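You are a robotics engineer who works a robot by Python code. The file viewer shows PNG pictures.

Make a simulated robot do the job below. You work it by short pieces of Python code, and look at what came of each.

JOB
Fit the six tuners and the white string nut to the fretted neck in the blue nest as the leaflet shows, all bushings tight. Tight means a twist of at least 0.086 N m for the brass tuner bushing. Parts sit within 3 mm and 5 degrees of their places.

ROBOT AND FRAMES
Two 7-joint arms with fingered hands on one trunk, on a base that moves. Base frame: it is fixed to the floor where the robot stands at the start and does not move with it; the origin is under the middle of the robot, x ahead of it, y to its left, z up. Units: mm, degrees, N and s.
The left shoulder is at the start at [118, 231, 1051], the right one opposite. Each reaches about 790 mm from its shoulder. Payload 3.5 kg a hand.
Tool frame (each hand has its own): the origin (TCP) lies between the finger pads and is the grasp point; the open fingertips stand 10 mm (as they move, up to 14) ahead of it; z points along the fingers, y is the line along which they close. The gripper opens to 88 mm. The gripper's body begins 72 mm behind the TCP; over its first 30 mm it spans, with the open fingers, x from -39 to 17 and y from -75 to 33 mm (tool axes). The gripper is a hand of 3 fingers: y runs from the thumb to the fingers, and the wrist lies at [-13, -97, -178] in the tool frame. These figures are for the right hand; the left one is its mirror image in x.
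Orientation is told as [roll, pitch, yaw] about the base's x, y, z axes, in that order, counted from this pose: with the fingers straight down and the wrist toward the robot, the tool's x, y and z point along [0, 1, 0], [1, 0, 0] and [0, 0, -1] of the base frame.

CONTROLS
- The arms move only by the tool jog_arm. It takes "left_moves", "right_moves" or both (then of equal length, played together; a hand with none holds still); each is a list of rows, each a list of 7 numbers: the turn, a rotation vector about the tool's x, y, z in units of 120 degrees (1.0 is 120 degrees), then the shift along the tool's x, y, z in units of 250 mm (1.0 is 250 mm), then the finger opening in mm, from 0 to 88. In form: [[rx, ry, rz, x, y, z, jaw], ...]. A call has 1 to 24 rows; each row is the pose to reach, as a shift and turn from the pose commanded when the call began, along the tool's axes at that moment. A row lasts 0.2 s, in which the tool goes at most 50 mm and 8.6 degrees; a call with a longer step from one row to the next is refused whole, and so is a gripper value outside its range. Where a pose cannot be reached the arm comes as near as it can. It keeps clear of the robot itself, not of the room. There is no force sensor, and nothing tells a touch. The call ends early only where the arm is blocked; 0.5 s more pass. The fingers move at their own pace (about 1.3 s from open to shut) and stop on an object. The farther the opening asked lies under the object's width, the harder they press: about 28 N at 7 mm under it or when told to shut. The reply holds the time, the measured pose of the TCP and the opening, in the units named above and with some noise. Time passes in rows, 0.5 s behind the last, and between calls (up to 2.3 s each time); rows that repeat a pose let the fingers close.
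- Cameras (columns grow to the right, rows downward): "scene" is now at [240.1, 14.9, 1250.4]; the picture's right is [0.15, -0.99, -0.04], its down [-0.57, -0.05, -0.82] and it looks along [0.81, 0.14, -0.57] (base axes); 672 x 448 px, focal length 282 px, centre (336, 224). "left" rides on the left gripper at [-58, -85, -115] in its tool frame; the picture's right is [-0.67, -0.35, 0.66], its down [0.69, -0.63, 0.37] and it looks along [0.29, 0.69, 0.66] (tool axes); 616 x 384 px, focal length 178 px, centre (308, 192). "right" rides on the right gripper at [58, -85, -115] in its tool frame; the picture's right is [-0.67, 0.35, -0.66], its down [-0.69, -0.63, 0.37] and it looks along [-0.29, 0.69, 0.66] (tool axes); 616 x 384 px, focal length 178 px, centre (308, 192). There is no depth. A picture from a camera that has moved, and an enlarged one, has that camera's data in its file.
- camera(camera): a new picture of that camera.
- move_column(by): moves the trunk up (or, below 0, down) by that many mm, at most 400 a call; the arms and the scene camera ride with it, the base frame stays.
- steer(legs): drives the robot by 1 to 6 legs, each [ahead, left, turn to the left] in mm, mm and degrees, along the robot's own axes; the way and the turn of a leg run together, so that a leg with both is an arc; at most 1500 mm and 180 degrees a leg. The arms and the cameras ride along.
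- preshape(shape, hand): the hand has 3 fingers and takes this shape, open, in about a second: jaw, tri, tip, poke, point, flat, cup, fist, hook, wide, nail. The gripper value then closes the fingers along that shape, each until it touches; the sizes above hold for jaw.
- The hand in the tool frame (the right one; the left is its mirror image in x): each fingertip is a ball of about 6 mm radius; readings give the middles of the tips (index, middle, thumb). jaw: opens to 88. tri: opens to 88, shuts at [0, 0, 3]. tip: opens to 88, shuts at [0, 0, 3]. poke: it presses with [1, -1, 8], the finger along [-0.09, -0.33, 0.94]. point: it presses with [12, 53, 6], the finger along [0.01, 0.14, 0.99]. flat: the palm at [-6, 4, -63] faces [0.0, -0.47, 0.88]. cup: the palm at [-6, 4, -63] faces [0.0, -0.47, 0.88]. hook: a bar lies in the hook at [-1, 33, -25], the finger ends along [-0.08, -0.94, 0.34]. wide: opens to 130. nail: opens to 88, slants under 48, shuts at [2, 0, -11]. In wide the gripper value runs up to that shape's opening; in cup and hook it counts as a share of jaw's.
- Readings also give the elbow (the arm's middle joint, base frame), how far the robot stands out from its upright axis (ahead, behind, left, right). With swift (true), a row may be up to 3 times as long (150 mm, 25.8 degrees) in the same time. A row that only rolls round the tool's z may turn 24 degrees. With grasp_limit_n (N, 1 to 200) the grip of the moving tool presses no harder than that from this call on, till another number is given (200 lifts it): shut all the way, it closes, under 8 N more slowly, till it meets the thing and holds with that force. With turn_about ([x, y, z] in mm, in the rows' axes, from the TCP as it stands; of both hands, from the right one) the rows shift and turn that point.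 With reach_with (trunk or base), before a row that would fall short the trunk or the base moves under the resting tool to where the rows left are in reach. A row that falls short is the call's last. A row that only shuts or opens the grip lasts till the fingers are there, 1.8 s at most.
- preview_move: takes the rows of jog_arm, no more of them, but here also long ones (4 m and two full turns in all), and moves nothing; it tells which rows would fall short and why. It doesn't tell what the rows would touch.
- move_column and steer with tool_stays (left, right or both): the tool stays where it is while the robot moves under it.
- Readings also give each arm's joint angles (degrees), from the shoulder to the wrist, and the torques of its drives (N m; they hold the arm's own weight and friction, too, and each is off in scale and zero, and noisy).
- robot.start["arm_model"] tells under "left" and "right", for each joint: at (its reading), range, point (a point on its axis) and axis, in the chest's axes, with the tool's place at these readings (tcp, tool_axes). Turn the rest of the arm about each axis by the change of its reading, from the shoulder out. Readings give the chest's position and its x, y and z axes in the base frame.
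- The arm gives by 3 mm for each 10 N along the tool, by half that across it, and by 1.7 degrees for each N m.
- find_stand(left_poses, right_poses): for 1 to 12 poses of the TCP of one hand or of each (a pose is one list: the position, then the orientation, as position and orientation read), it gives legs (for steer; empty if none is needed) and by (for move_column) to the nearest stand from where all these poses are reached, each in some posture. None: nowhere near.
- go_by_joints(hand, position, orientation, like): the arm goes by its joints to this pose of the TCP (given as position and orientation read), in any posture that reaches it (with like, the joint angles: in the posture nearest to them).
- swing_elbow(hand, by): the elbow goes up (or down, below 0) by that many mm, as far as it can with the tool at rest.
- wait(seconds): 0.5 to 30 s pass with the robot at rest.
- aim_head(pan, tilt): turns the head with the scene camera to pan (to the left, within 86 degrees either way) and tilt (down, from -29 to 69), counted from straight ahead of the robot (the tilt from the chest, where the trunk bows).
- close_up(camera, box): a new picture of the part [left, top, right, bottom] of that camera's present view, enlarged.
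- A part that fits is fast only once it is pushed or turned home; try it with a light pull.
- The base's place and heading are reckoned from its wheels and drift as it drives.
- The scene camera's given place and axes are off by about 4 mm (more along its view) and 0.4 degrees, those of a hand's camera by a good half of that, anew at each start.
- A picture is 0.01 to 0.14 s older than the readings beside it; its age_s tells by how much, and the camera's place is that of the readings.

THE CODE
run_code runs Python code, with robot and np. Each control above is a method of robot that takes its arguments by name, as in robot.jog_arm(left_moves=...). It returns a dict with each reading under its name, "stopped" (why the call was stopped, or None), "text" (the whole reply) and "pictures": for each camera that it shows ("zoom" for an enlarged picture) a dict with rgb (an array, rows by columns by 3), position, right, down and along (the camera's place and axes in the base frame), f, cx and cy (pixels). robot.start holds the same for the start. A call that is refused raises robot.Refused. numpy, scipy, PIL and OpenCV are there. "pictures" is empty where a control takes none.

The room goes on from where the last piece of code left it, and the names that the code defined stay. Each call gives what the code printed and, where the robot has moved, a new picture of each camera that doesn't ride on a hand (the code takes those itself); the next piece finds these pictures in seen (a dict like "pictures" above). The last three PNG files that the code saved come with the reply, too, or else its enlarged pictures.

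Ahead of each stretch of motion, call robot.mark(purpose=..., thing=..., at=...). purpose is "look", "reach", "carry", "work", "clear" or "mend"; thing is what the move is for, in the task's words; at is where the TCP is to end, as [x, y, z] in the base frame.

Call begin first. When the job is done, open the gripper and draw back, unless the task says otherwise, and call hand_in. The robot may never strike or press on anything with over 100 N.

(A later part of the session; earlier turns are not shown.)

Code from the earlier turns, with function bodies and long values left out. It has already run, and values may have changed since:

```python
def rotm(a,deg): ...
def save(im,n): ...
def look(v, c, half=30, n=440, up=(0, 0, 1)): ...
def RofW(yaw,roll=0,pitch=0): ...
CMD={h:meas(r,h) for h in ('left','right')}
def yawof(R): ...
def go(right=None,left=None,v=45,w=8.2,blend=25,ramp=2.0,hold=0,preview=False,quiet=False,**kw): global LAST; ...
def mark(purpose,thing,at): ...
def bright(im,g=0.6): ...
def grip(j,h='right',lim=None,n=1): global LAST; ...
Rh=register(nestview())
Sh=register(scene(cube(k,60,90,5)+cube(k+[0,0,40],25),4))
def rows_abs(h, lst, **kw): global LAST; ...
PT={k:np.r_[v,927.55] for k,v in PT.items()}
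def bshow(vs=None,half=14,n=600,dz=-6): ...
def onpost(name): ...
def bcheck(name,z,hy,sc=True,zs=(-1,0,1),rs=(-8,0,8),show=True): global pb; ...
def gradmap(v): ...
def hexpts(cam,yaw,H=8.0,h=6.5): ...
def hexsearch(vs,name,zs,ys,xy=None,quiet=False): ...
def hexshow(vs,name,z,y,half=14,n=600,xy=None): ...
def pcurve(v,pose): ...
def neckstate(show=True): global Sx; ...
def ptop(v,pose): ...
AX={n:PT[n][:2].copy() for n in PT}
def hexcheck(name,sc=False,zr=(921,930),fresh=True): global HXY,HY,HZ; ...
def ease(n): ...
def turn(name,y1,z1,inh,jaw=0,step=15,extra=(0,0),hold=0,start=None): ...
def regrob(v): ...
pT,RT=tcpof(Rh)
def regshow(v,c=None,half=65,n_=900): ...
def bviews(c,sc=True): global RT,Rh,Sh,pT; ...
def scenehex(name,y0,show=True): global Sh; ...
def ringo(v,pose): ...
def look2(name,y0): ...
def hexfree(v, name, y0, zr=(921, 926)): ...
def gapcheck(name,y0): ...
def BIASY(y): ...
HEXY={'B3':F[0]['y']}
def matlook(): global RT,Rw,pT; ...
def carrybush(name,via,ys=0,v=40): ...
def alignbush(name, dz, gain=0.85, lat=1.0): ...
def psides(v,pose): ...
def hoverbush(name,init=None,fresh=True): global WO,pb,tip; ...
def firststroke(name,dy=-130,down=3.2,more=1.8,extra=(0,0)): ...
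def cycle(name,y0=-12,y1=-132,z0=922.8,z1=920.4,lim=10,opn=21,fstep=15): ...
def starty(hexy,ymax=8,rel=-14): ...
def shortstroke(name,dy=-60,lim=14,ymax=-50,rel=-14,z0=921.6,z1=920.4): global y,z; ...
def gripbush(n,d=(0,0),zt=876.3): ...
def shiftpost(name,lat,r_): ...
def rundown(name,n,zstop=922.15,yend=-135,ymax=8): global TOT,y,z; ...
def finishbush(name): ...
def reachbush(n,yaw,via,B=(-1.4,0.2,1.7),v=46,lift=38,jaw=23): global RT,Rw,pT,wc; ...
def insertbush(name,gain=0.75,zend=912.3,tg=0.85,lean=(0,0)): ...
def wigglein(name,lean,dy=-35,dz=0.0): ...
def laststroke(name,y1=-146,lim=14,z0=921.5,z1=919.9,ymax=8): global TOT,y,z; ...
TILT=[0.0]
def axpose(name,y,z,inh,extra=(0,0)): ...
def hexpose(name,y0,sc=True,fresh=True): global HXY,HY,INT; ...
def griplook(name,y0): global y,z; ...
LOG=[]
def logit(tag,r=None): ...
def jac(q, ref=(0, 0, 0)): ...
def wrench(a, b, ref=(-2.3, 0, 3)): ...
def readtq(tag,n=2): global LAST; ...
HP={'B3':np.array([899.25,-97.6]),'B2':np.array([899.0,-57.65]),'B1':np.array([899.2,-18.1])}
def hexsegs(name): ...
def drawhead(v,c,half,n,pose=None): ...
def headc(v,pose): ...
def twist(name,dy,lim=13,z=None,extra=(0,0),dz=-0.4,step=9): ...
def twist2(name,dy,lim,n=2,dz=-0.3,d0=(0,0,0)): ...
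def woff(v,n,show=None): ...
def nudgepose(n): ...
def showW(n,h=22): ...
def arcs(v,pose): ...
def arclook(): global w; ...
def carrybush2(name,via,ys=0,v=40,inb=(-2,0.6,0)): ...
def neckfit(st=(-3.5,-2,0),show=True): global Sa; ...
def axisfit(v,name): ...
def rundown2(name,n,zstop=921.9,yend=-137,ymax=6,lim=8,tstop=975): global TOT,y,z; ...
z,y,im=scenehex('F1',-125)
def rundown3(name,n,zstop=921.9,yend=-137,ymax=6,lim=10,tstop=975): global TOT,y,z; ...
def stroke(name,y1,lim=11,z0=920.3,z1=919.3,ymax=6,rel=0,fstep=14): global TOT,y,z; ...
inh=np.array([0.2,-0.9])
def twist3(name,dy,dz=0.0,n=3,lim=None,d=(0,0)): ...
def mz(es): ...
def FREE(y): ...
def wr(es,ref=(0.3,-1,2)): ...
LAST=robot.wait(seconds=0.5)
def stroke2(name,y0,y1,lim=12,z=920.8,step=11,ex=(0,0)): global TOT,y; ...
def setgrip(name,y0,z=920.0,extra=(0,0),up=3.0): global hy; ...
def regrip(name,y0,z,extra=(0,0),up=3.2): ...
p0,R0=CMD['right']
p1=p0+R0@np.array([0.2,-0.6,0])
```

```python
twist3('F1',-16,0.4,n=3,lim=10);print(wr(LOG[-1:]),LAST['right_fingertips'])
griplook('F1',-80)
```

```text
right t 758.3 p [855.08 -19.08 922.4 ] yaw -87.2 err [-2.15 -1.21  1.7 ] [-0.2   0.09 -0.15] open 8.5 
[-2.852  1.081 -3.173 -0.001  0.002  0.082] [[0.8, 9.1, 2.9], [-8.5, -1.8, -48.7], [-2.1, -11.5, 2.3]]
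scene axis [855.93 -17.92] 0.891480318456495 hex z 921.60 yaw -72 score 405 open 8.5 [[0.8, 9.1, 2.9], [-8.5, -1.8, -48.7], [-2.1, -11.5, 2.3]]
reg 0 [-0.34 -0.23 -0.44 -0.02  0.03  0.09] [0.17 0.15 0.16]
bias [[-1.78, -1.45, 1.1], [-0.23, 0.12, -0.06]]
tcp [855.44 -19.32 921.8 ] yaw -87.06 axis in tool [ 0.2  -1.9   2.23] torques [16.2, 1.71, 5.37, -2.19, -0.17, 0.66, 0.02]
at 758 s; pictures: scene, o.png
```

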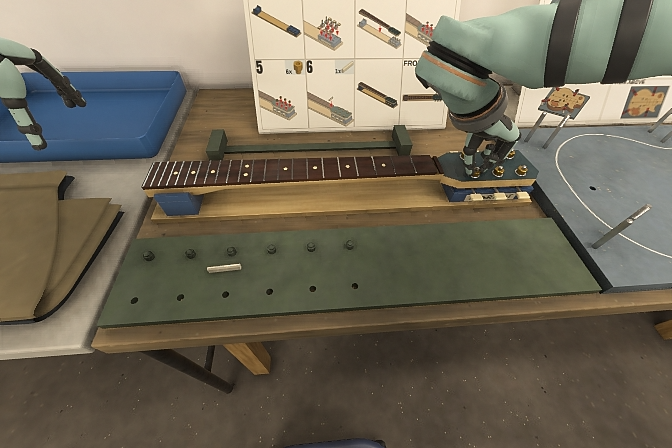

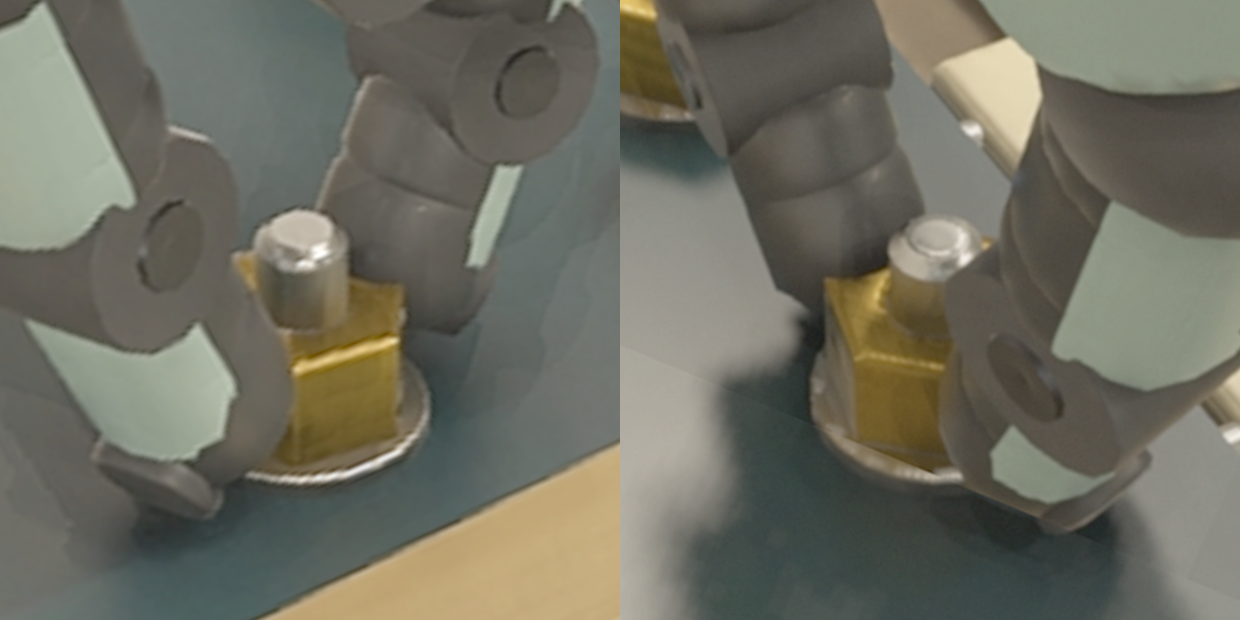

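```python
for e in LOG:
    if e['tag'].startswith('F1'): print(e['tag'],round(yawof(e['R'])),wr([e])[[0,1,2,5]],e['t'][4:],e['tips'][0],e['tips'][2])
fr=[e for e in LOG if 'free' in e['tag']]
print(np.round([wr([e])[5] for e in fr],3),np.std([e['t'][6] for e in fr]),np.mean([e['t'][6] for e in fr]))
print([(round(yawof(e['R'])),e['t'][6],e['q'][4:].tolist()) for e in fr])
```

```text
F1 run -137 [ 2.528 -3.057  1.662  0.033] [-0.48 -0.59  0.07] [6.4, 8.8, 3.8] [-1.1, -9.7, 1.7]
F1 run -137 [ 2.365  0.594 -0.05  -0.042] [-0.57 -0.32  0.06] [7.4, 5.0, 2.9] [0.3, -5.3, 0.5]
F1 tip run -137 [ 1.091 -1.565 -1.325  0.013] [-0.31 -0.21  0.05] [1.2, 8.4, 3.3] [0.6, -10.8, 2.3]
F1 run -137 [ 2.713 -1.579 -0.629  0.017] [-0.63 -0.46  0.1 ] [1.2, 8.4, 3.3] [-0.9, -10.8, 2.2]
F1 run -137 [ 0.497 -1.74  -0.685 -0.016] [-0.23 -0.16  0.  ] [1.2, 8.4, 3.3] [-0.2, -13.1, 2.2]
F1 run -137 [ 2.03  -1.909 -2.918 -0.039] [-0.53 -0.38  0.05] [1.2, 8.4, 3.3] [-0.2, -13.1, 2.2]
F1 run -137 [ 2.688 -2.614 -3.772 -0.037] [-0.73 -0.47  0.07] [0.8, 8.2, 3.0] [-1.0, -12.5, 2.0]
F1 stroke -130 [-0.407  0.932 10.491  0.047] [ 0.19 -0.06 -0.04] [0.7, 5.9, 1.9] [0.2, -5.0, -0.4]
F1 free -63 [ 0.137 -0.179 -0.007  0.064] [-0.35  0.12  0.06] [-0.2, 16.6, 2.5] [-0.1, -16.9, 2.7]
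F1 grip -63 [ 0.325 -0.015 -0.941 -0.018] [-0.48  0.    0.01] [0.9, 9.5, 2.6] [-1.0, -10.2, 2.0]
F1 twist -95 [ 0.26  -0.361  9.513  0.026] [ 0.32 -0.08 -0.04] [1.5, 5.8, 1.4] [-0.9, -8.8, 0.9]
F1 twist -95 [-1.323  1.125 -0.745 -0.019] [-0.27  0.32 -0.03] [1.5, 5.8, 1.4] [-0.9, -8.8, 0.9]
F1 twist -117 [ 0.46   0.117 -1.461 -0.068] [-0.34 -0.05 -0.02] [1.8, 6.1, 2.9] [-1.8, -7.3, 0.6]
F1 free -88 [ 0.365 -0.725  0.031  0.074] [-0.26  0.06  0.07] [1.2, 16.4, 4.0] [-0.2, -16.4, 2.6]
F1 twist -108 [-3.265 -1.427 -2.993  0.107] [0.32 0.63 0.  ] [0.5, 8.9, 3.5] [-2.0, -10.9, 2.4]
F1 twist -117 [-2.941 -1.299 -2.196  0.104] [0.42 0.55 0.  ] [3.2, 9.1, 3.7] [-2.0, -10.9, 2.4]
F1 twist -117 [-1.354 -1.238 -2.097  0.071] [0.05 0.27 0.03] [3.2, 9.1, 3.7] [-0.8, -10.0, 1.5]
F1 twist -131 [-3.079 -0.553 -3.924  0.089] [0.42 0.61 0.01] [1.8, 9.3, 3.7] [-0.7, -9.7, 1.9]
F1 twist -148 [-1.21   2.726 -2.587 -0.034] [ 0.13  0.49 -0.01] [0.8, 9.2, 3.2] [1.5, -11.0, 2.2]
F1 twist -112 [-5.506 -2.505  6.457  0.084] [ 1.37  0.7  -0.18] [3.3, 3.6, 2.7] [-5.3, -5.8, 0.8]
F1 free -84 [ 0.779  0.898  1.762 -0.011] [-0.37 -0.06  0.02] [0.3, 17.4, 3.0] [-0.2, -17.7, 2.0]
F1 twist -97 [-2.194  2.308 13.107  0.013] [ 0.72  0.35 -0.13] [4.7, 5.4, 2.0] [-2.6, -4.8, 0.3]
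F1 free -71 [0.839 0.274 1.615 0.06 ] [-0.3   0.    0.07] [0.5, 15.6, 2.4] [0.3, -18.0, 3.0]
F1 grip -71 [ 0.56   0.96  -0.858 -0.023] [-0.55 -0.01  0.02] [0.7, 10.5, 3.0] [0.0, -11.3, 2.4]
F1 twist -87 [-2.852  1.081 -3.173  0.082] [-0.17  0.66  0.02] [0.8, 9.1, 2.9] [-2.1, -11.5, 2.3]
[ 0.023 -0.042 -0.036  0.003 -0.031 -0.022 -0.049 -0.006  0.019 -0.064  0.064  0.074 -0.011  0.06 ] 0.03865731179352803 0.006428571428571429
[(-95, 0.03, [-133.1, 124.4, -85.1]), (-95, -0.03, [-133.1, 124.4, -85.1]), (-130, -0.02, [-126.7, 141.7, -76.7]), (-130, 0.02, [-126.8, 141.7, -76.7]), (-111, -0.03, [-130.3, 132.4, -80.3]), (-109, -0.03, [-130.7, 130.5, -80.6]), (-109, -0.04, [-130.7, 130.5, -80.5]), (-145, 0.0, [-123.1, 146.2, -70.5]), (-101, 0.01, [-128.3, 126.3, -86.1]), (-98, -0.04, [-129.9, 125.9, -86.8]), (-63, 0.06, [-137.3, 113.2, -91.0]), (-88, 0.07, [-133.0, 126.8, -82.2]), (-84, 0.02, [-130.7, 122.0, -81.5]), (-71, 0.07, [-132.9, 114.7, -85.9])]
at 758 s; pictures: none, as the robot has not moved
```

```python
twist3('F1',-10,0.0,n=2,lim=12,d=(-0.3,0.5));print(wr(LOG[-1:]),LAST['right_fingertips'])
griplook('F1',-85)
```

```text
right t 759.0 p [855.16 -18.97 922.7 ] yaw -96.9 err [-1.68 -1.63  2.  ] [-0.26  0.33  0.14] open 7.3 
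[-3.106  0.536 -2.174  0.001  0.001  0.11 ] [[0.5, 10.0, 2.8], [-8.5, -1.8, -48.7], [-3.3, -11.1, 1.3]]
scene axis [855.94 -17.98] 0.885177248993554 hex z 921.55 yaw -73 score 448 open 7.3 [[0.5, 10.0, 2.8], [-8.5, -1.8, -48.7], [-3.3, -11.1, 1.3]]
reg 0 [-0.21 -0.41 -0.85  0.01 -0.03  0.12] [0.16 0.15 0.15]
bias [[-1.13, -1.61, 1.51], [-0.26, 0.31, 0.26]]
tcp [855.72 -18.94 922.21] yaw -96.73 axis in tool [-0.32 -1.52  2.65] torques [16.33, 1.56, 5.2, -2.22, 0.15, 0.69, 0.02]
at 759 s; pictures: scene, o.png
```

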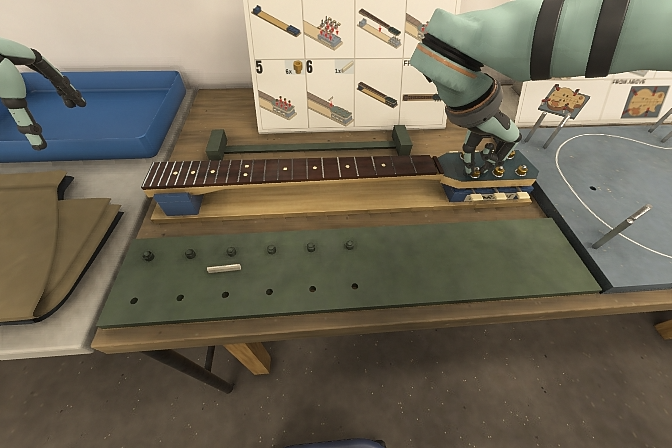

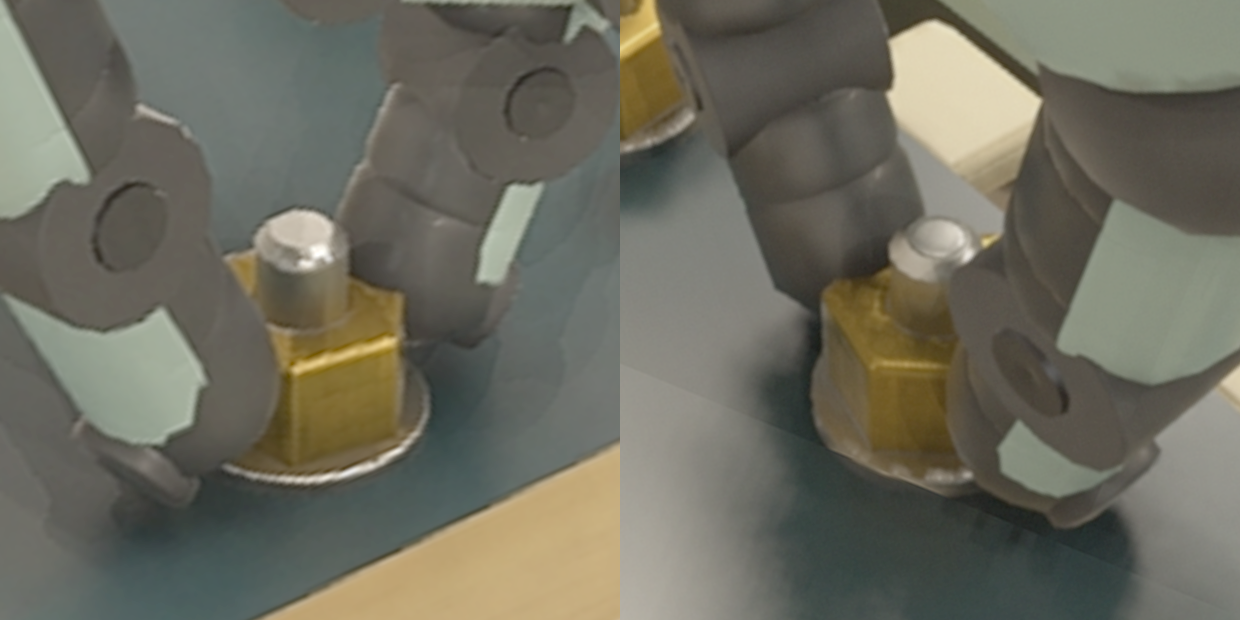

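```python
def BIASY(y): return np.array([np.interp(y,[-165,-150,-137,-80,-40,5],[0.2,-1.9,-2.0,-1.7,-1.0,-0.4]),np.interp(y,[-165,-60,0],[-0.3,-0.4,0.3]),0])
HEXY['F1']=-73.;HP['F1']=np.array([855.6,-17.9]);hexsegs('F1');inh=np.array([0.3,-0.9])
def hop(name,y0,z=920.0,zt=941.):
    p0,R0=CMD['right'];ya=yawof(R0);pe,Re=axpose(name,y0,z,inh)
    mark('clear','brass tuner bushing',np.r_[p0[:2],zt])
    grip(21)
    mark('reach','brass tuner bushing',pe)
    R=lambda t:RofW(ya+(y0-ya)*t)@rotm([1,0,0],TILT[0])
    go(right=[(np.r_[p0[:2],zt],R(0.15),21),(np.r_[pe[:2],zt],R(0.85),21),(pe,Re,21)],v=30,blend=9,ramp=0.7)
    logit(name+' free');F=hexpose(name,HEXY[name]);print(LAST['right_joint torques'],'hex z',[round(f['z'],2) for f in F]);return F
AX['F2']=np.array([855.9,-57.85])
F=hop('F2',-16)
```

```text
right t 760.5 p [854.91 -18.2  922.4 ] yaw -97.1 err [-1.93 -0.87  1.7 ] [-0.17  0.22 -0.06] open 20.5 
[[0.3, 16.0, 3.6], [-8.3, -3.2, -42.7], [0.0, -17.6, 2.4]]
right t 763.3 p [855.25 -58.25 922.7 ] yaw -16.0 err [-2.01  0.22  2.7 ] [-0.18 -0.26  0.05] open 20.5 
reg 0 [ 1.28 -0.33 -0.06  0.02  0.08 -0.08] [0.11 0.17 0.19]
bias [[-0.81, -0.41, 2.77], [-0.16, -0.18, -0.04]]
scene axis [855.76 -57.28] yaw -131.5 score 442
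right axis [855.67 -57.78] yaw -141.5 score 755
tcp [856.46 -58.88 922.77] hand yaw -16.0 axis (z 919.5) in tool [ 0.85 -1.18  3.22] open 20.5 [[0.3, 16.0, 3.6], [-6.9, -3.6, -39.4], [0.0, -17.6, 2.4]]
[10.58, -0.33, 6.46, -1.25, -0.41, -0.29, 0.04] hex z [921.84, 922.0]
at 763 s; pictures: scene, o.png
```

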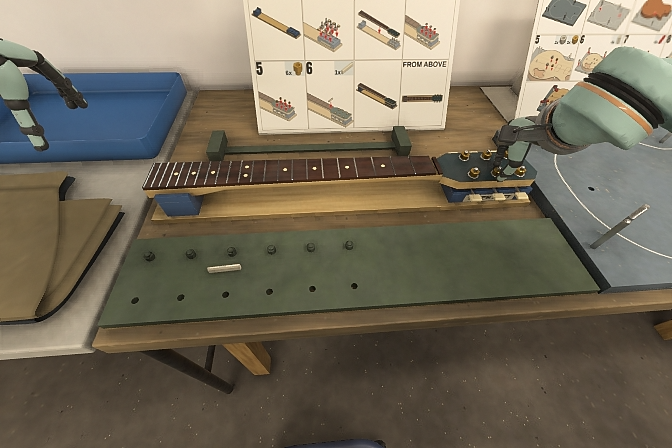

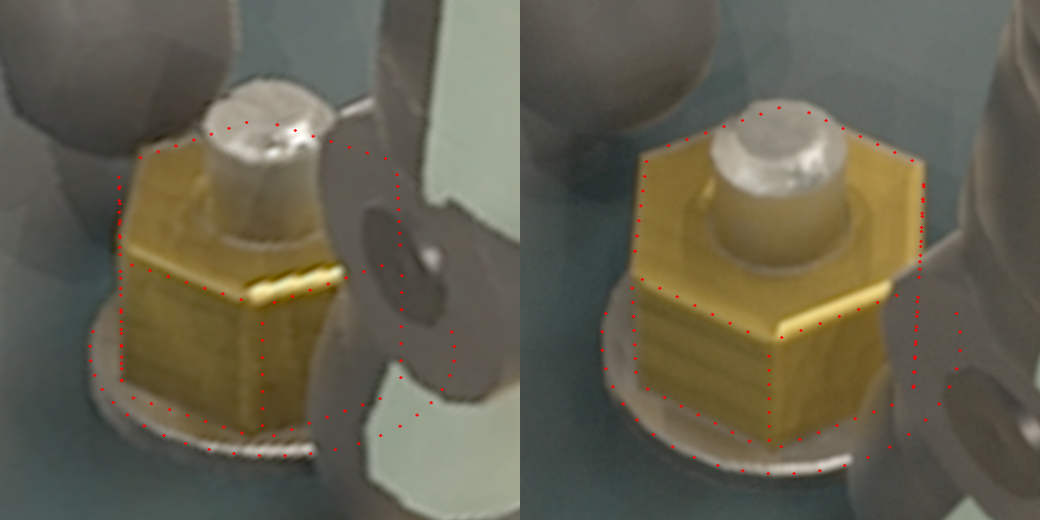

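```python
def closeon(name,zt=921.85,tgt=(0.3,-0.9),gain=0.9):
    p0,R0=CMD['right'];d=(INT[:2]-tgt)*gain;p1=p0+R0@np.r_[d,0];p1[2]=p0[2]+zt-pT[2]
    mark('work','brass tuner bushing',p1)
    rows_abs('right',[(p1,R0,17),(p1,R0,0)],grasp_limit_n=7);logit(name+' grip')
def chk(name,y0):
    global y,z
    z,y,im=scenehex(name,y0)
    bviews(np.r_[PT[name][:2],924],False);hy=yawof(RT);f=hexfree(Rh,name,y0)
    t=LAST['right_fingertips']
    print('TCP z %.2f yaw %.1f'%(pT[2],hy),'axis in tool',(RT.T@(np.r_[AX[name],919.5]-pT)).round(2)[:2],'| rel scene %.0f hand %.0f (%d)'%((y-hy+25)%60-25,(f['y']-hy+25)%60-25,f['score']),'| sep %.1f'%(t[0][1]-t[2][1]),'| wrench',wr(LOG[-1:])[[0,1,2,5]])
    save(np.hstack([bright(look(v,np.r_[PT[name][:2],921],20,620)['rgb'],0.6) for v in (Sh,Rh)]),'o.png')
AX['F2']=np.array([855.7,-57.65])
closeon('F2');chk('F2',-139)
```

```text
right t 764.5 p [855.26 -57.74 922.2 ] yaw -16.2 err [-1.89  0.19  3.12] [-0.11 -0.38 -0.15] open 5.3 
scene axis [856.08 -58.3 ] 0.1493254998224831 hex z 921.60 yaw -131 score 239 open 5.3 [[1.8, 7.0, 2.2], [-6.6, -3.3, -39.0], [-0.3, -8.7, 2.7]]
reg 0 [ 0.59  0.04 -0.1   0.03  0.11 -0.08] [0.11 0.17 0.21]
bias [[-1.03, -0.53, 3.16], [-0.08, -0.28, -0.23]]
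TCP z 922.25 yaw -16.2 axis in tool [ 0.66 -0.74] | rel scene 5 hand 2 (341) | sep 15.7 | wrench [ 1.459  2.612  4.844 -0.078]
at 765 s; pictures: scene, o.png
```

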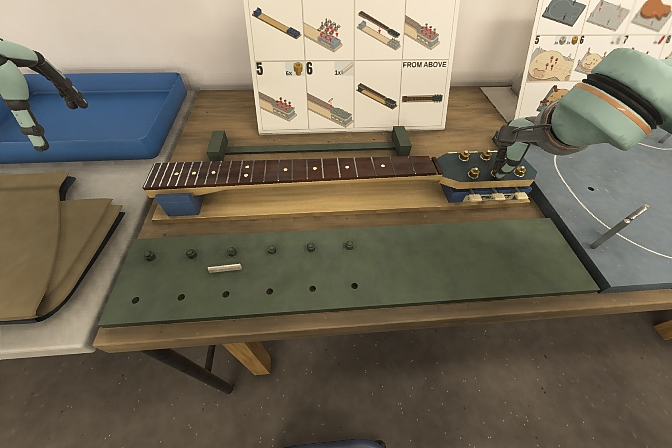

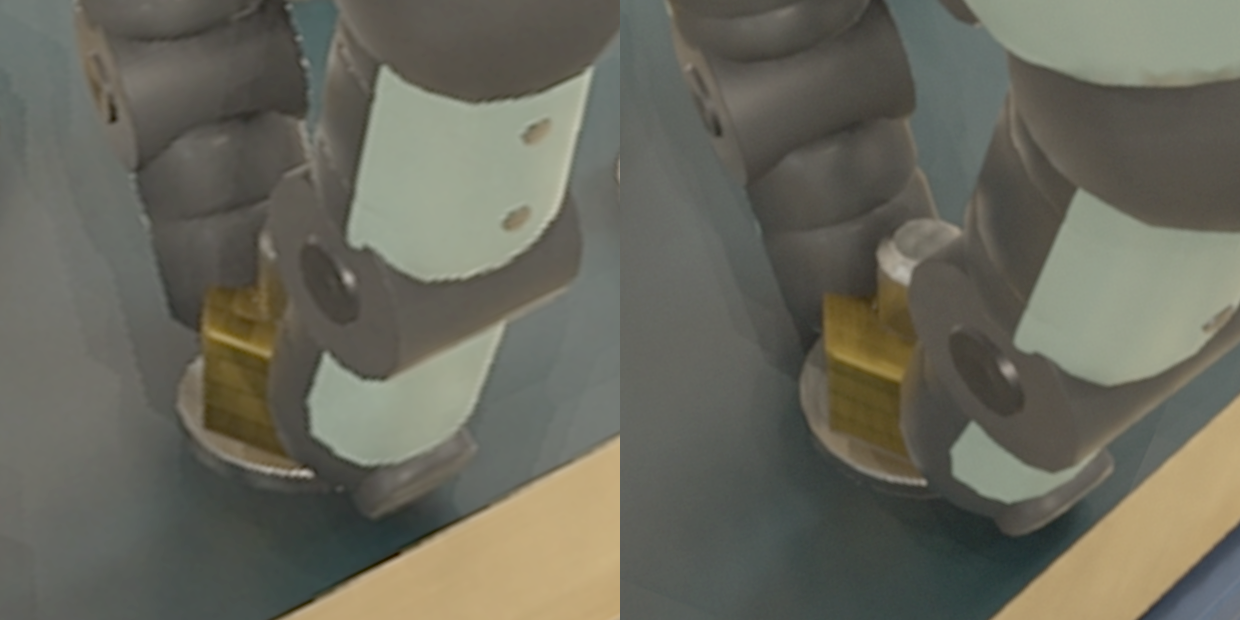

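```python
p0,R0=CMD['right'];p1=p0+[0,0,1.6]
mark('work','brass tuner bushing',p1)
rows_abs('right',[(p0,R0,18),(p1,R0,18),(p1,R0,0)],grasp_limit_n=7);logit('F2 grip');chk('F2',-135)
```

```text
right t 767.9 p [855.35 -58.23 922.7 ] yaw -16.2 err [-1.8  -0.3   2.02] [-0.18 -0.26 -0.15] open 8.2 
scene axis [855.96 -58.22] 0.17515625783526856 hex z 921.60 yaw -131 score 300 open 8.2 [[0.5, 8.4, 2.9], [-6.5, -1.9, -47.6], [0.5, -11.0, 2.9]]
reg 0 [ 1.24 -0.31  0.1   0.06  0.06 -0.11] [0.11 0.17 0.2 ]
bias [[-0.74, -0.99, 2.16], [-0.12, -0.2, -0.27]]
TCP z 922.85 yaw -16.3 axis in tool [ 1.02 -1.17] | rel scene 5 hand 3 (437) | sep 19.4 | wrench [ 1.838  2.747  0.915 -0.059]
at 768 s; pictures: scene, o.png
```

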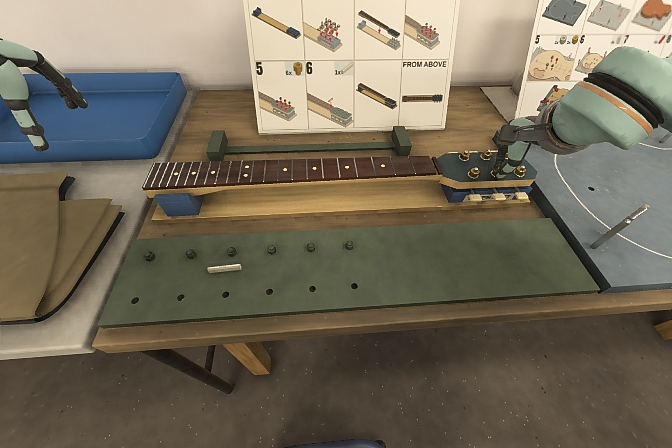

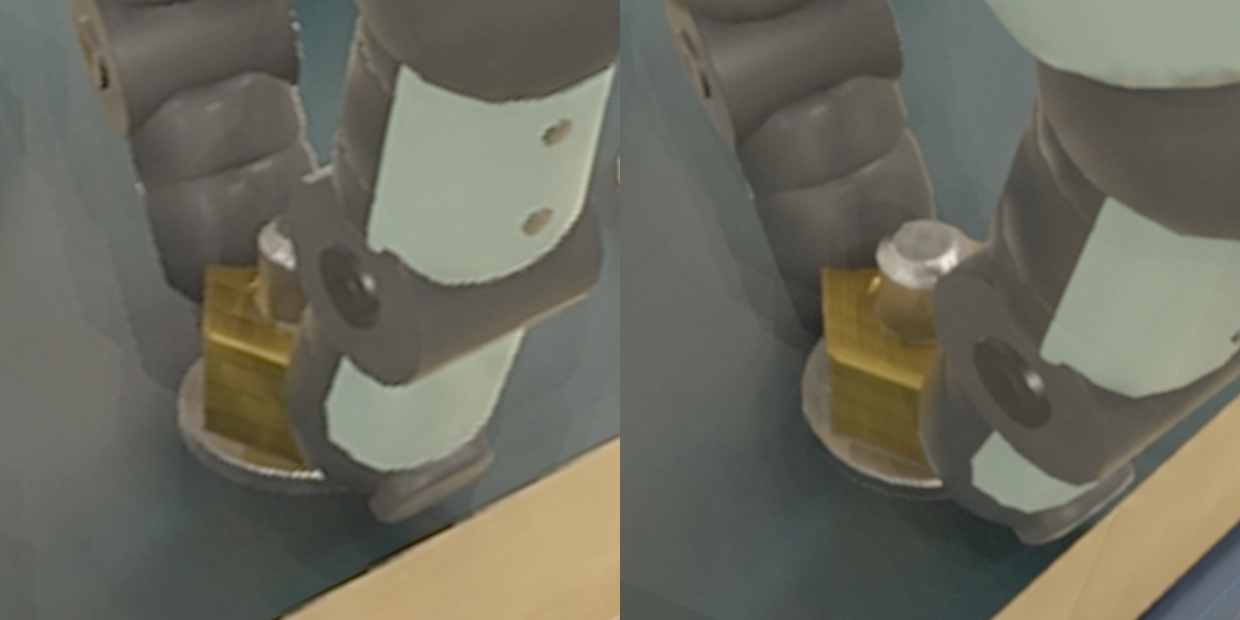

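```python
twist3('F2',-42,0.3,n=4,lim=10,d=(0.2,0.3));chk('F2',-55)
```

```text
right t 769.1 p [857.72 -58.39 922.  ] yaw -58.2 err [ 0.25 -0.92  1.02] [ 0.05 -0.08 -0.25] open 8.4 
scene axis [854.73 -58.16] 0.20901484006178955 hex z 924.55 yaw -76 score 163 open 8.4 [[0.5, 8.4, 2.9], [-6.9, -1.9, -49.9], [-3.6, -10.3, 1.8]]
reg 0 [-0.62  0.28  0.12 -0.   -0.02 -0.12] [0.16 0.13 0.13]
bias [[-0.5, -0.87, 1.21], [0.05, -0.11, -0.36]]
TCP z 922.20 yaw -58.4 axis in tool [-0.74 -1.34] | rel scene -18 hand 15 (332) | sep 18.7 | wrench [ 2.735 -0.294 -1.594 -0.051]
at 769 s; pictures: scene, o.png
```

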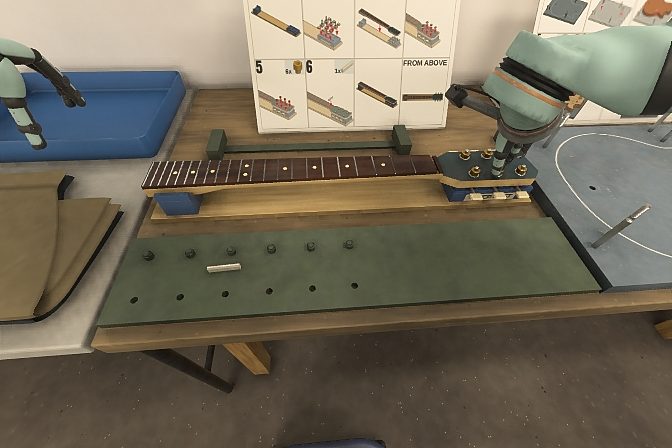

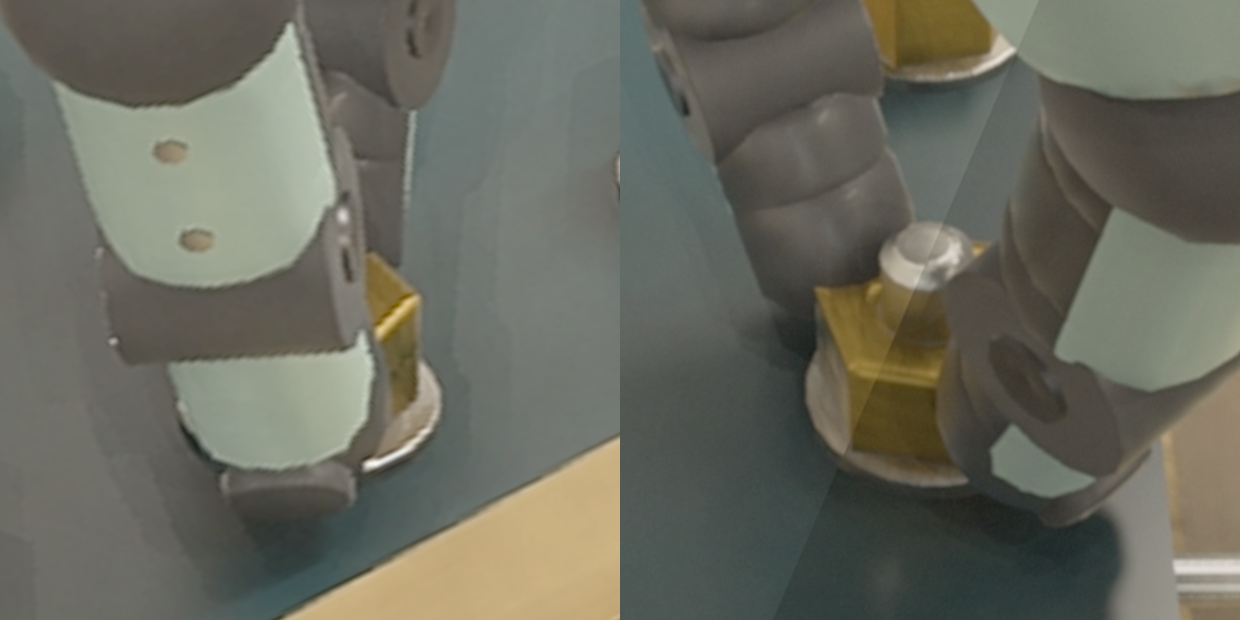

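```python
print(LAST['right_joint torques'],LAST['right_joint angles'])
twist3('F2',-36,0.1,n=4,d=(-0.3,0.2));chk('F2',-80);print(LAST['right_joint torques'])
```

```text
[14.72, -0.66, 7.13, -3.08, -0.64, -0.44, 0.06] [132.2, 75.4, -114.4, 112.0, -137.3, 105.3, -94.5]
right t 770.3 p [857.61 -58.31 922.2 ] yaw -94.0 err [ 0.5  -1.1   1.12] [-0.    0.   -0.05] open 7.6 
scene axis [856.18 -57.95] 0.8519947868018721 hex z 921.65 yaw -75 score 448 open 7.6 [[0.6, 10.1, 2.8], [-6.9, -1.9, -49.9], [-1.8, -11.6, 2.5]]
reg 0 [-1.9  -0.28  0.1   0.   -0.03  0.08] [0.15 0.14 0.12]
bias [[-1.09, -1.06, 1.44], [0.0, -0.03, 0.03]]
TCP z 922.53 yaw -94.0 axis in tool [-0.36 -0.7 ] | rel scene 19 hand 16 (275) | sep 21.7 | wrench [ 1.513 -1.756 -2.562  0.089]
[16.6, 0.69, 6.7, -2.99, -0.5, -0.15, 0.13]
at 770 s; pictures: scene, o.png
```

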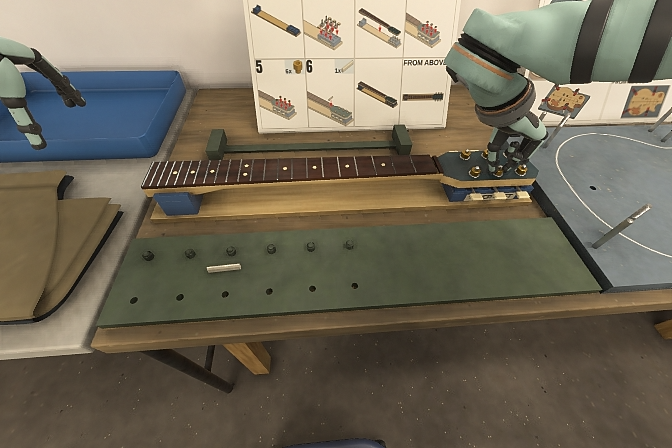

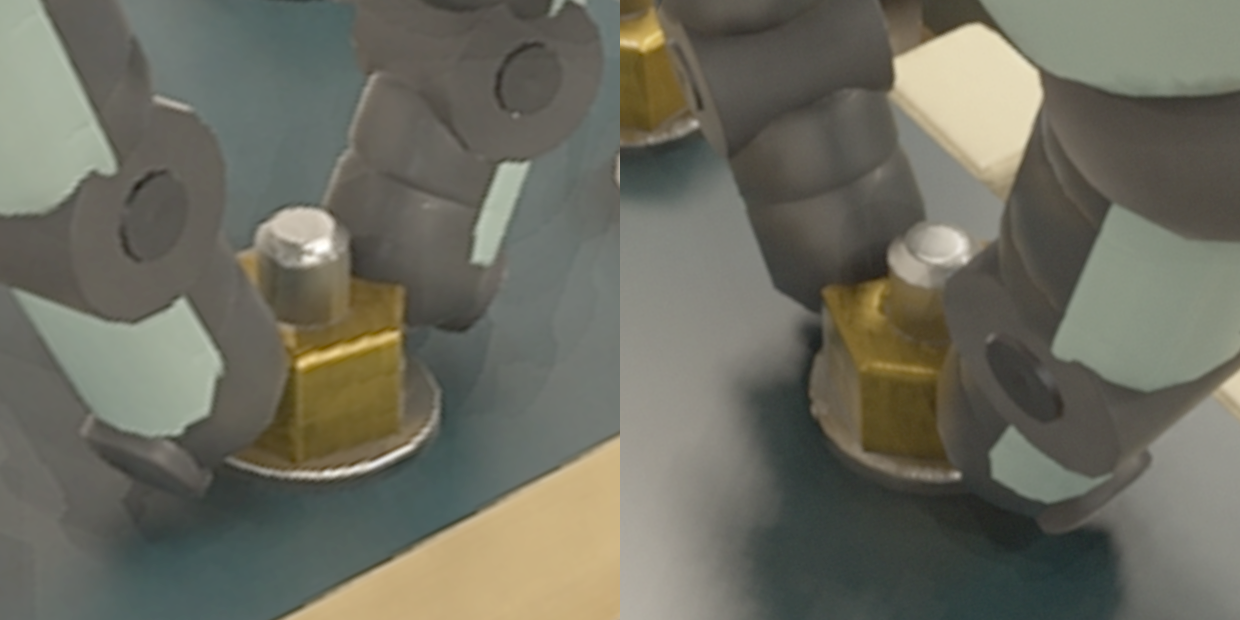

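```python
twist3('F2',-14,0.0,n=2,lim=12,d=(-0.4,0.3));chk('F2',-85);print(LAST['right_joint torques'],LAST['right_fingertips'])
```

```text
right t 771.0 p [854.81 -57.52 923.5 ] yaw -107.8 err [-1.8  -0.71  2.42] [0.03 0.1  0.15] open 6.7 
scene axis [856.12 -57.94] 0.9190475615143557 hex z 921.45 yaw -85 score 367 open 6.7 [[1.5, 10.2, 4.8], [-6.9, -1.9, -49.9], [-0.4, -9.7, 1.3]]
reg 0 [-1.29  0.16 -0.07 -0.01 -0.08  0.02] [0.14 0.15 0.14]
bias [[-2.02, -0.57, 1.61], [0.02, 0.01, 0.16]]
TCP z 922.69 yaw -107.8 axis in tool [ 1.15 -0.2 ] | rel scene 23 hand 21 (229) | sep 19.9 | wrench [-1.232 -1.684 -2.428  0.089]
[16.92, 0.32, 6.05, -3.15, 0.02, 0.28, 0.04] [[1.5, 10.2, 4.8], [-6.9, -1.9, -49.9], [-0.4, -9.7, 1.3]]
at 771 s; pictures: scene, o.png
```

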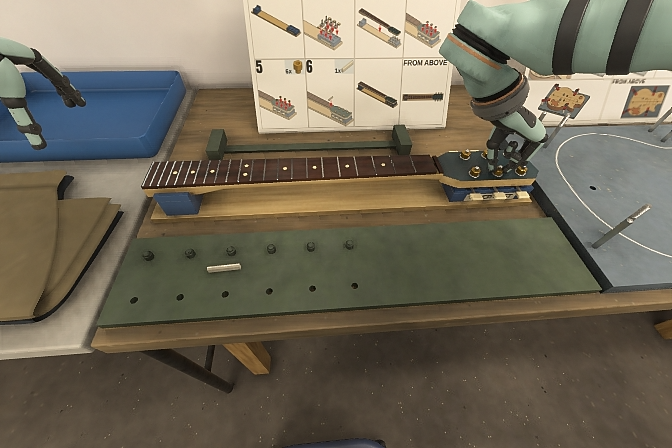

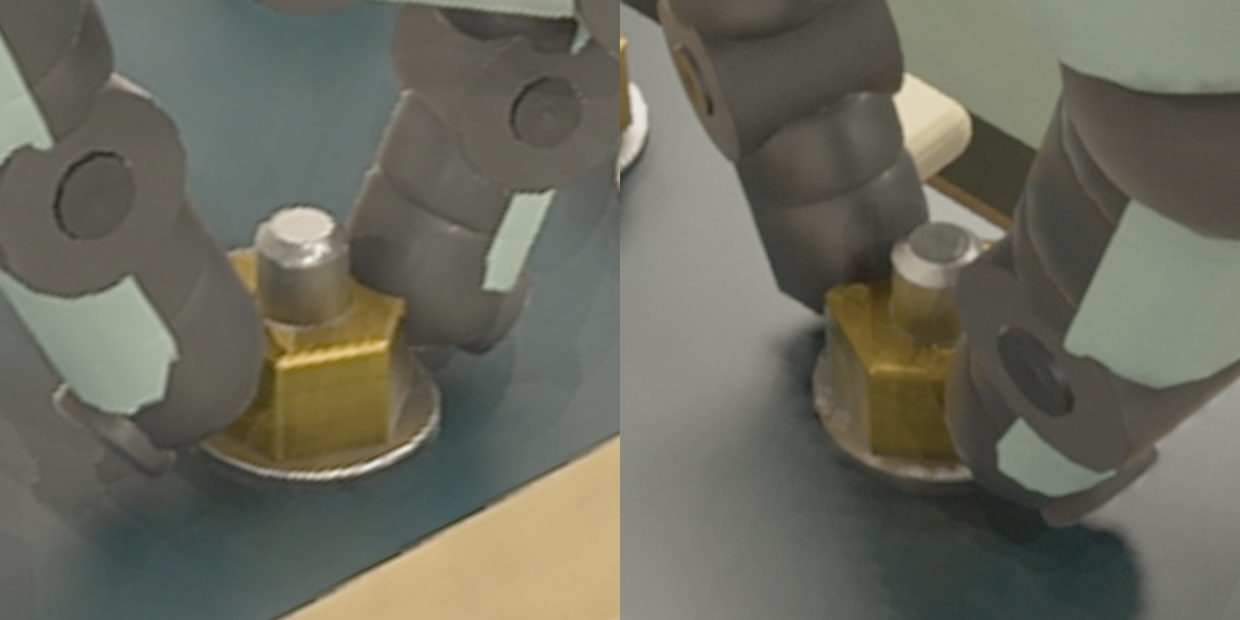

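```python
def regrip2(name,y0,z,extra=(0,0)):
    global hy
    p0,R0=CMD['right']
    rows=[(p0,R0,20)]+turn(name,y0,z,inh,jaw=20,step=16,extra=extra,start=(p0,R0))
    mark('reach','brass tuner bushing',rows[-1][0]);rows_abs('right',rows)
    logit(name+' free');F=hexpose(name,y0-5);print(LAST['right_joint torques'],'hex z',[round(f['z'],2) for f in F]);return F
F=regrip2('F2',-79,920.6)
```

```text
right t 772.9 p [855.02 -57.58 921.8 ] yaw -78.9 err [-2.22  0.52  1.2 ] [0.06 0.22 0.14] open 20.6 
reg 0 [ 0.19 -1.29  0.29 -0.01 -0.06 -0.07] [0.16 0.12 0.12]
bias [[-1.42, -0.6, 1.62], [0.05, 0.16, 0.07]]
scene axis [855.57 -57.49] yaw -84.5 score 595
right axis [855.68 -57.33] yaw -85.0 score 618
tcp [855.82 -58.71 922.22] hand yaw -78.9 axis (z 919.5) in tool [ 0.13 -1.48  2.67] open 20.6 [[0.3, 15.9, 2.7], [-7.5, -2.4, -40.1], [0.3, -16.3, 1.8]]
[14.63, 0.65, 5.91, -3.03, -0.29, 0.14, 0.02] hex z [921.87, 922.61]
at 773 s; pictures: scene, o.png
```

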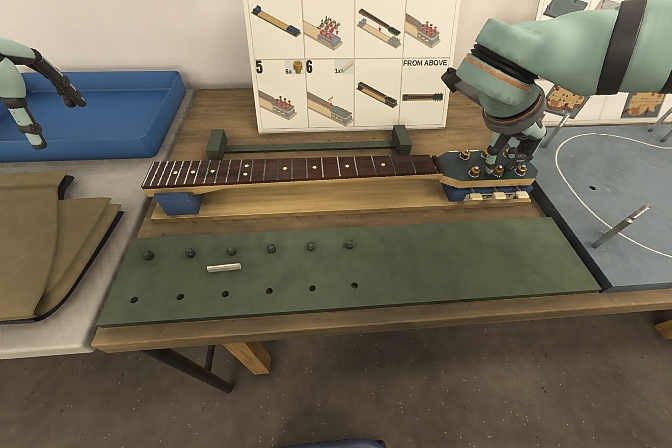

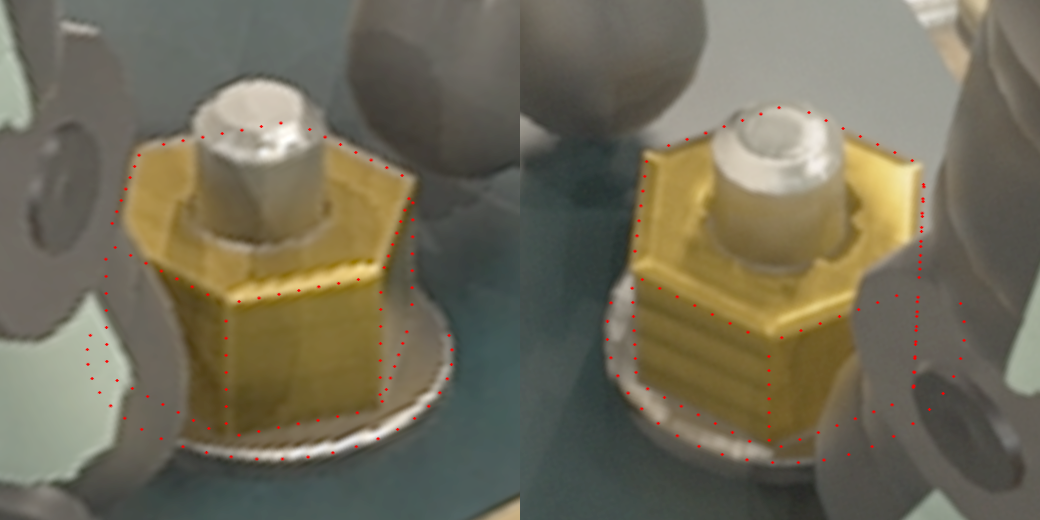

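```python
def sep(): t=LAST['right_fingertips'];return t[0][1]-t[2][1]
closeon('F2',zt=922.4,tgt=(0.4,-0.9));print(LAST['right_fingertips'])
if sep()>18: twist3('F2',-26,0.2,n=4,lim=12)
chk('F2',-90);print(LAST['right_joint torques'],LAST['right_fingertips'])
```

```text
right t 774.4 p [854.93 -57.6  921.8 ] yaw -79.2 err [-1.98  0.04  1.02] [ 0.06  0.22 -0.16] open 10.1 
[[1.4, 10.6, 2.8], [-6.4, -2.6, -43.8], [1.1, -11.5, 2.9]]
right t 775.7 p [855.51 -58.   922.3 ] yaw -105.1 err [-1.19 -0.48  1.32] [ 0.1  -0.03 -0.05] open 7.2 
scene axis [856.07 -57.97] 0.89174803493416 hex z 921.45 yaw -86 score 353 open 7.2 [[-0.1, 9.1, 4.4], [-6.8, -1.6, -48.7], [-2.8, -11.2, 2.7]]
reg 0 [-0.46 -0.37  0.28  0.03 -0.06 -0.03] [0.14 0.15 0.15]
bias [[-0.48, -1.47, 1.51], [0.12, -0.09, -0.08]]
TCP z 922.49 yaw -105.1 axis in tool [-0.86 -1.25] | rel scene 19 hand 19 (273) | sep 20.3 | wrench [-4.04  -0.823 -1.223  0.123]
[15.83, 0.68, 5.68, -2.13, 0.49, 0.77, -0.02] [[-0.1, 9.1, 4.4], [-6.8, -1.6, -48.7], [-2.8, -11.2, 2.7]]
at 776 s; pictures: scene, o.png
```

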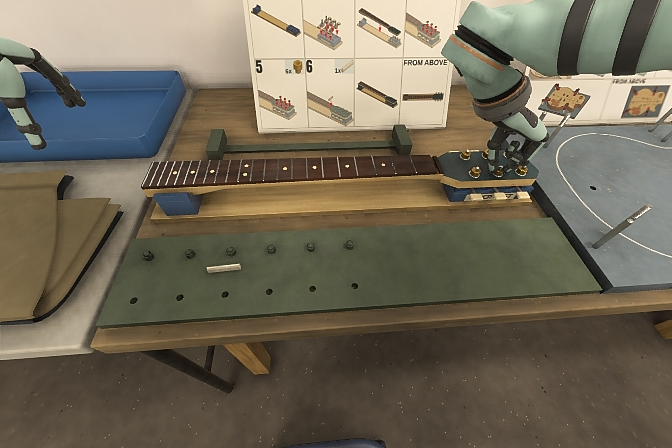

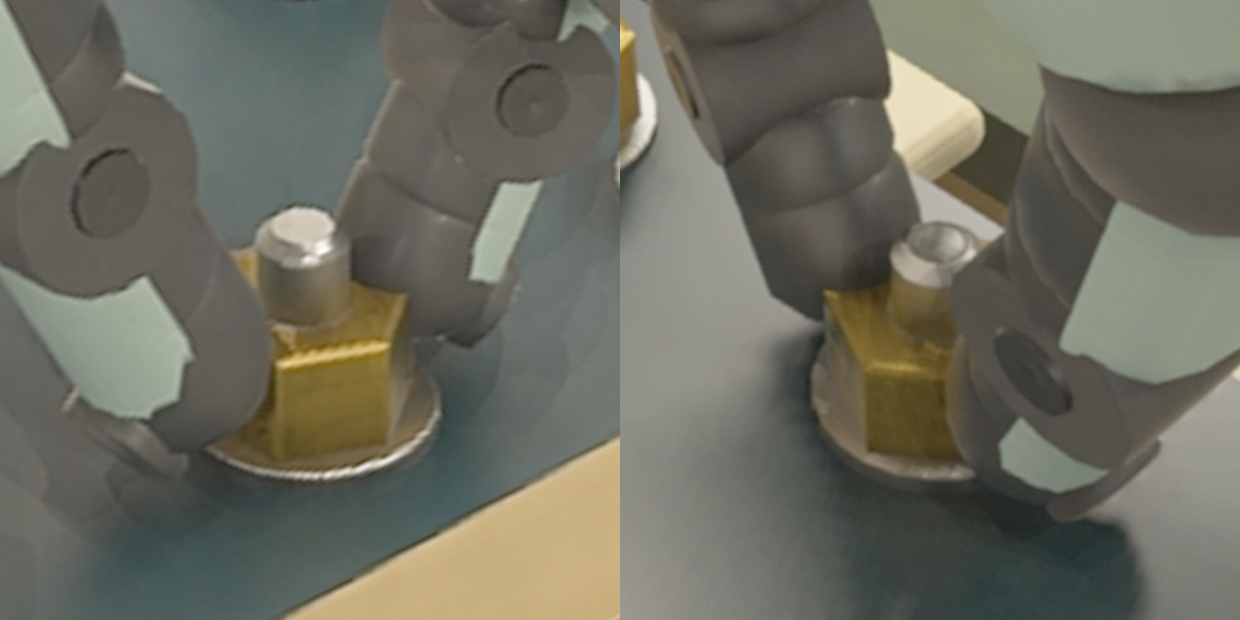

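```python
twist3('F2',-6,0.0,n=1,lim=14);chk('F2',-90);print(LAST['right_joint torques'],LAST['right_fingertips'])
```

```text
right t 776.4 p [859.64 -57.21 925.5 ] yaw -111.0 err [2.97 0.26 4.52] [ 0.02 -0.22  0.06] open 7.3 
moved during pictures [-1.07 -0.82  0.2 ]
scene axis [856.15 -56.44] 0.20531315484685353 hex z 921.05 yaw -77 score 124 open 7.3 [[6.6, -0.5, 0.2], [-6.8, -1.6, -48.7], [-1.5, -2.9, 0.6]]
reg 0 [-1.52 -2.67 -2.95 -0.1  -0.09  0.02] [0.15 0.2  0.18]
bias [[1.96, -2.98, 2.48], [-0.07, -0.31, 0.08]]
TCP z 923.46 yaw -110.9 axis in tool [-3.75 -1.7 ] | rel scene 34 hand -16 (82) | sep 2.4 | wrench [-18.368   6.256   6.391   0.032]
[10.64, 0.51, 2.29, 1.97, 2.85, 3.13, -0.53] [[6.6, -0.5, 0.2], [-6.8, -1.6, -48.7], [-1.5, -2.9, 0.6]]
at 777 s; pictures: scene, o.png
```

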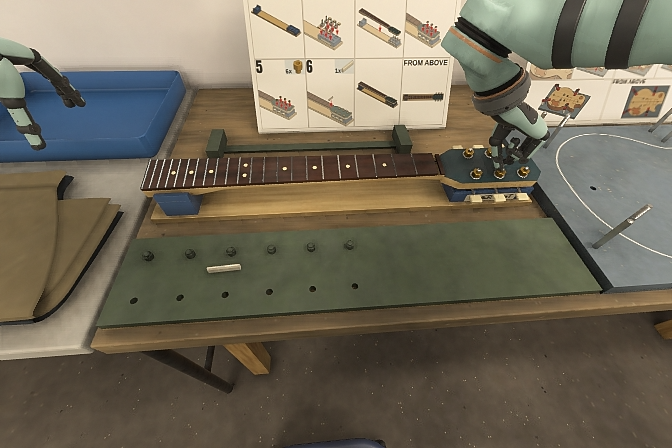

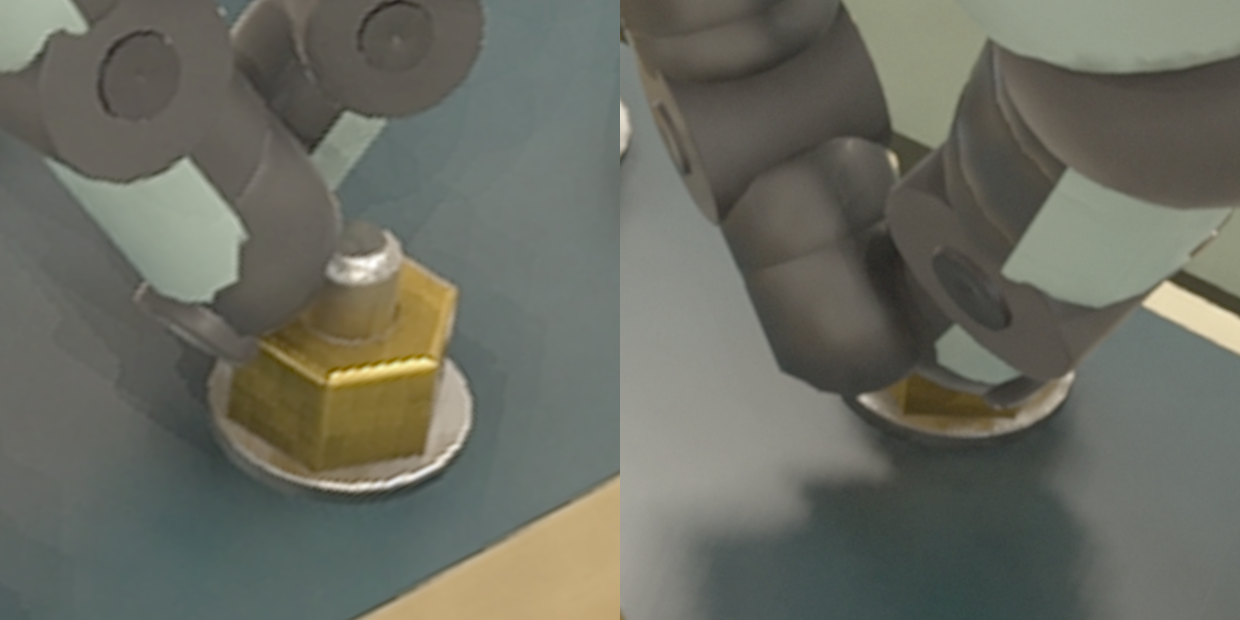

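```python
p0,R0=CMD['right']
mark('mend','fretted neck',p0+[2,0,14])
rows_abs('right',[(p0+[1,0,1.5],R0,0),(p0+[2.5,0,3],R0,10),(p0+[3,0,5],R0,18),(p0+[3,0,14],R0,24)],grasp_limit_n=3)
print(LAST['right_fingertips'])
q=neckfit(st=(0,-2,-4,-7))
```

```text
right t 778.2 p [858.84 -56.75 937.3 ] yaw -111.0 err [-0.83  0.72  2.32] [ 0.04  0.09 -0.05] open 25.2 
[[-0.1, 18.7, 3.2], [-6.6, -3.1, -40.4], [-0.2, -18.7, 2.7]]
neck [ 0.49  0.   -0.5  -0.04 -0.43  0.06] 0.65
at 778 s; pictures: scene, o.png
```

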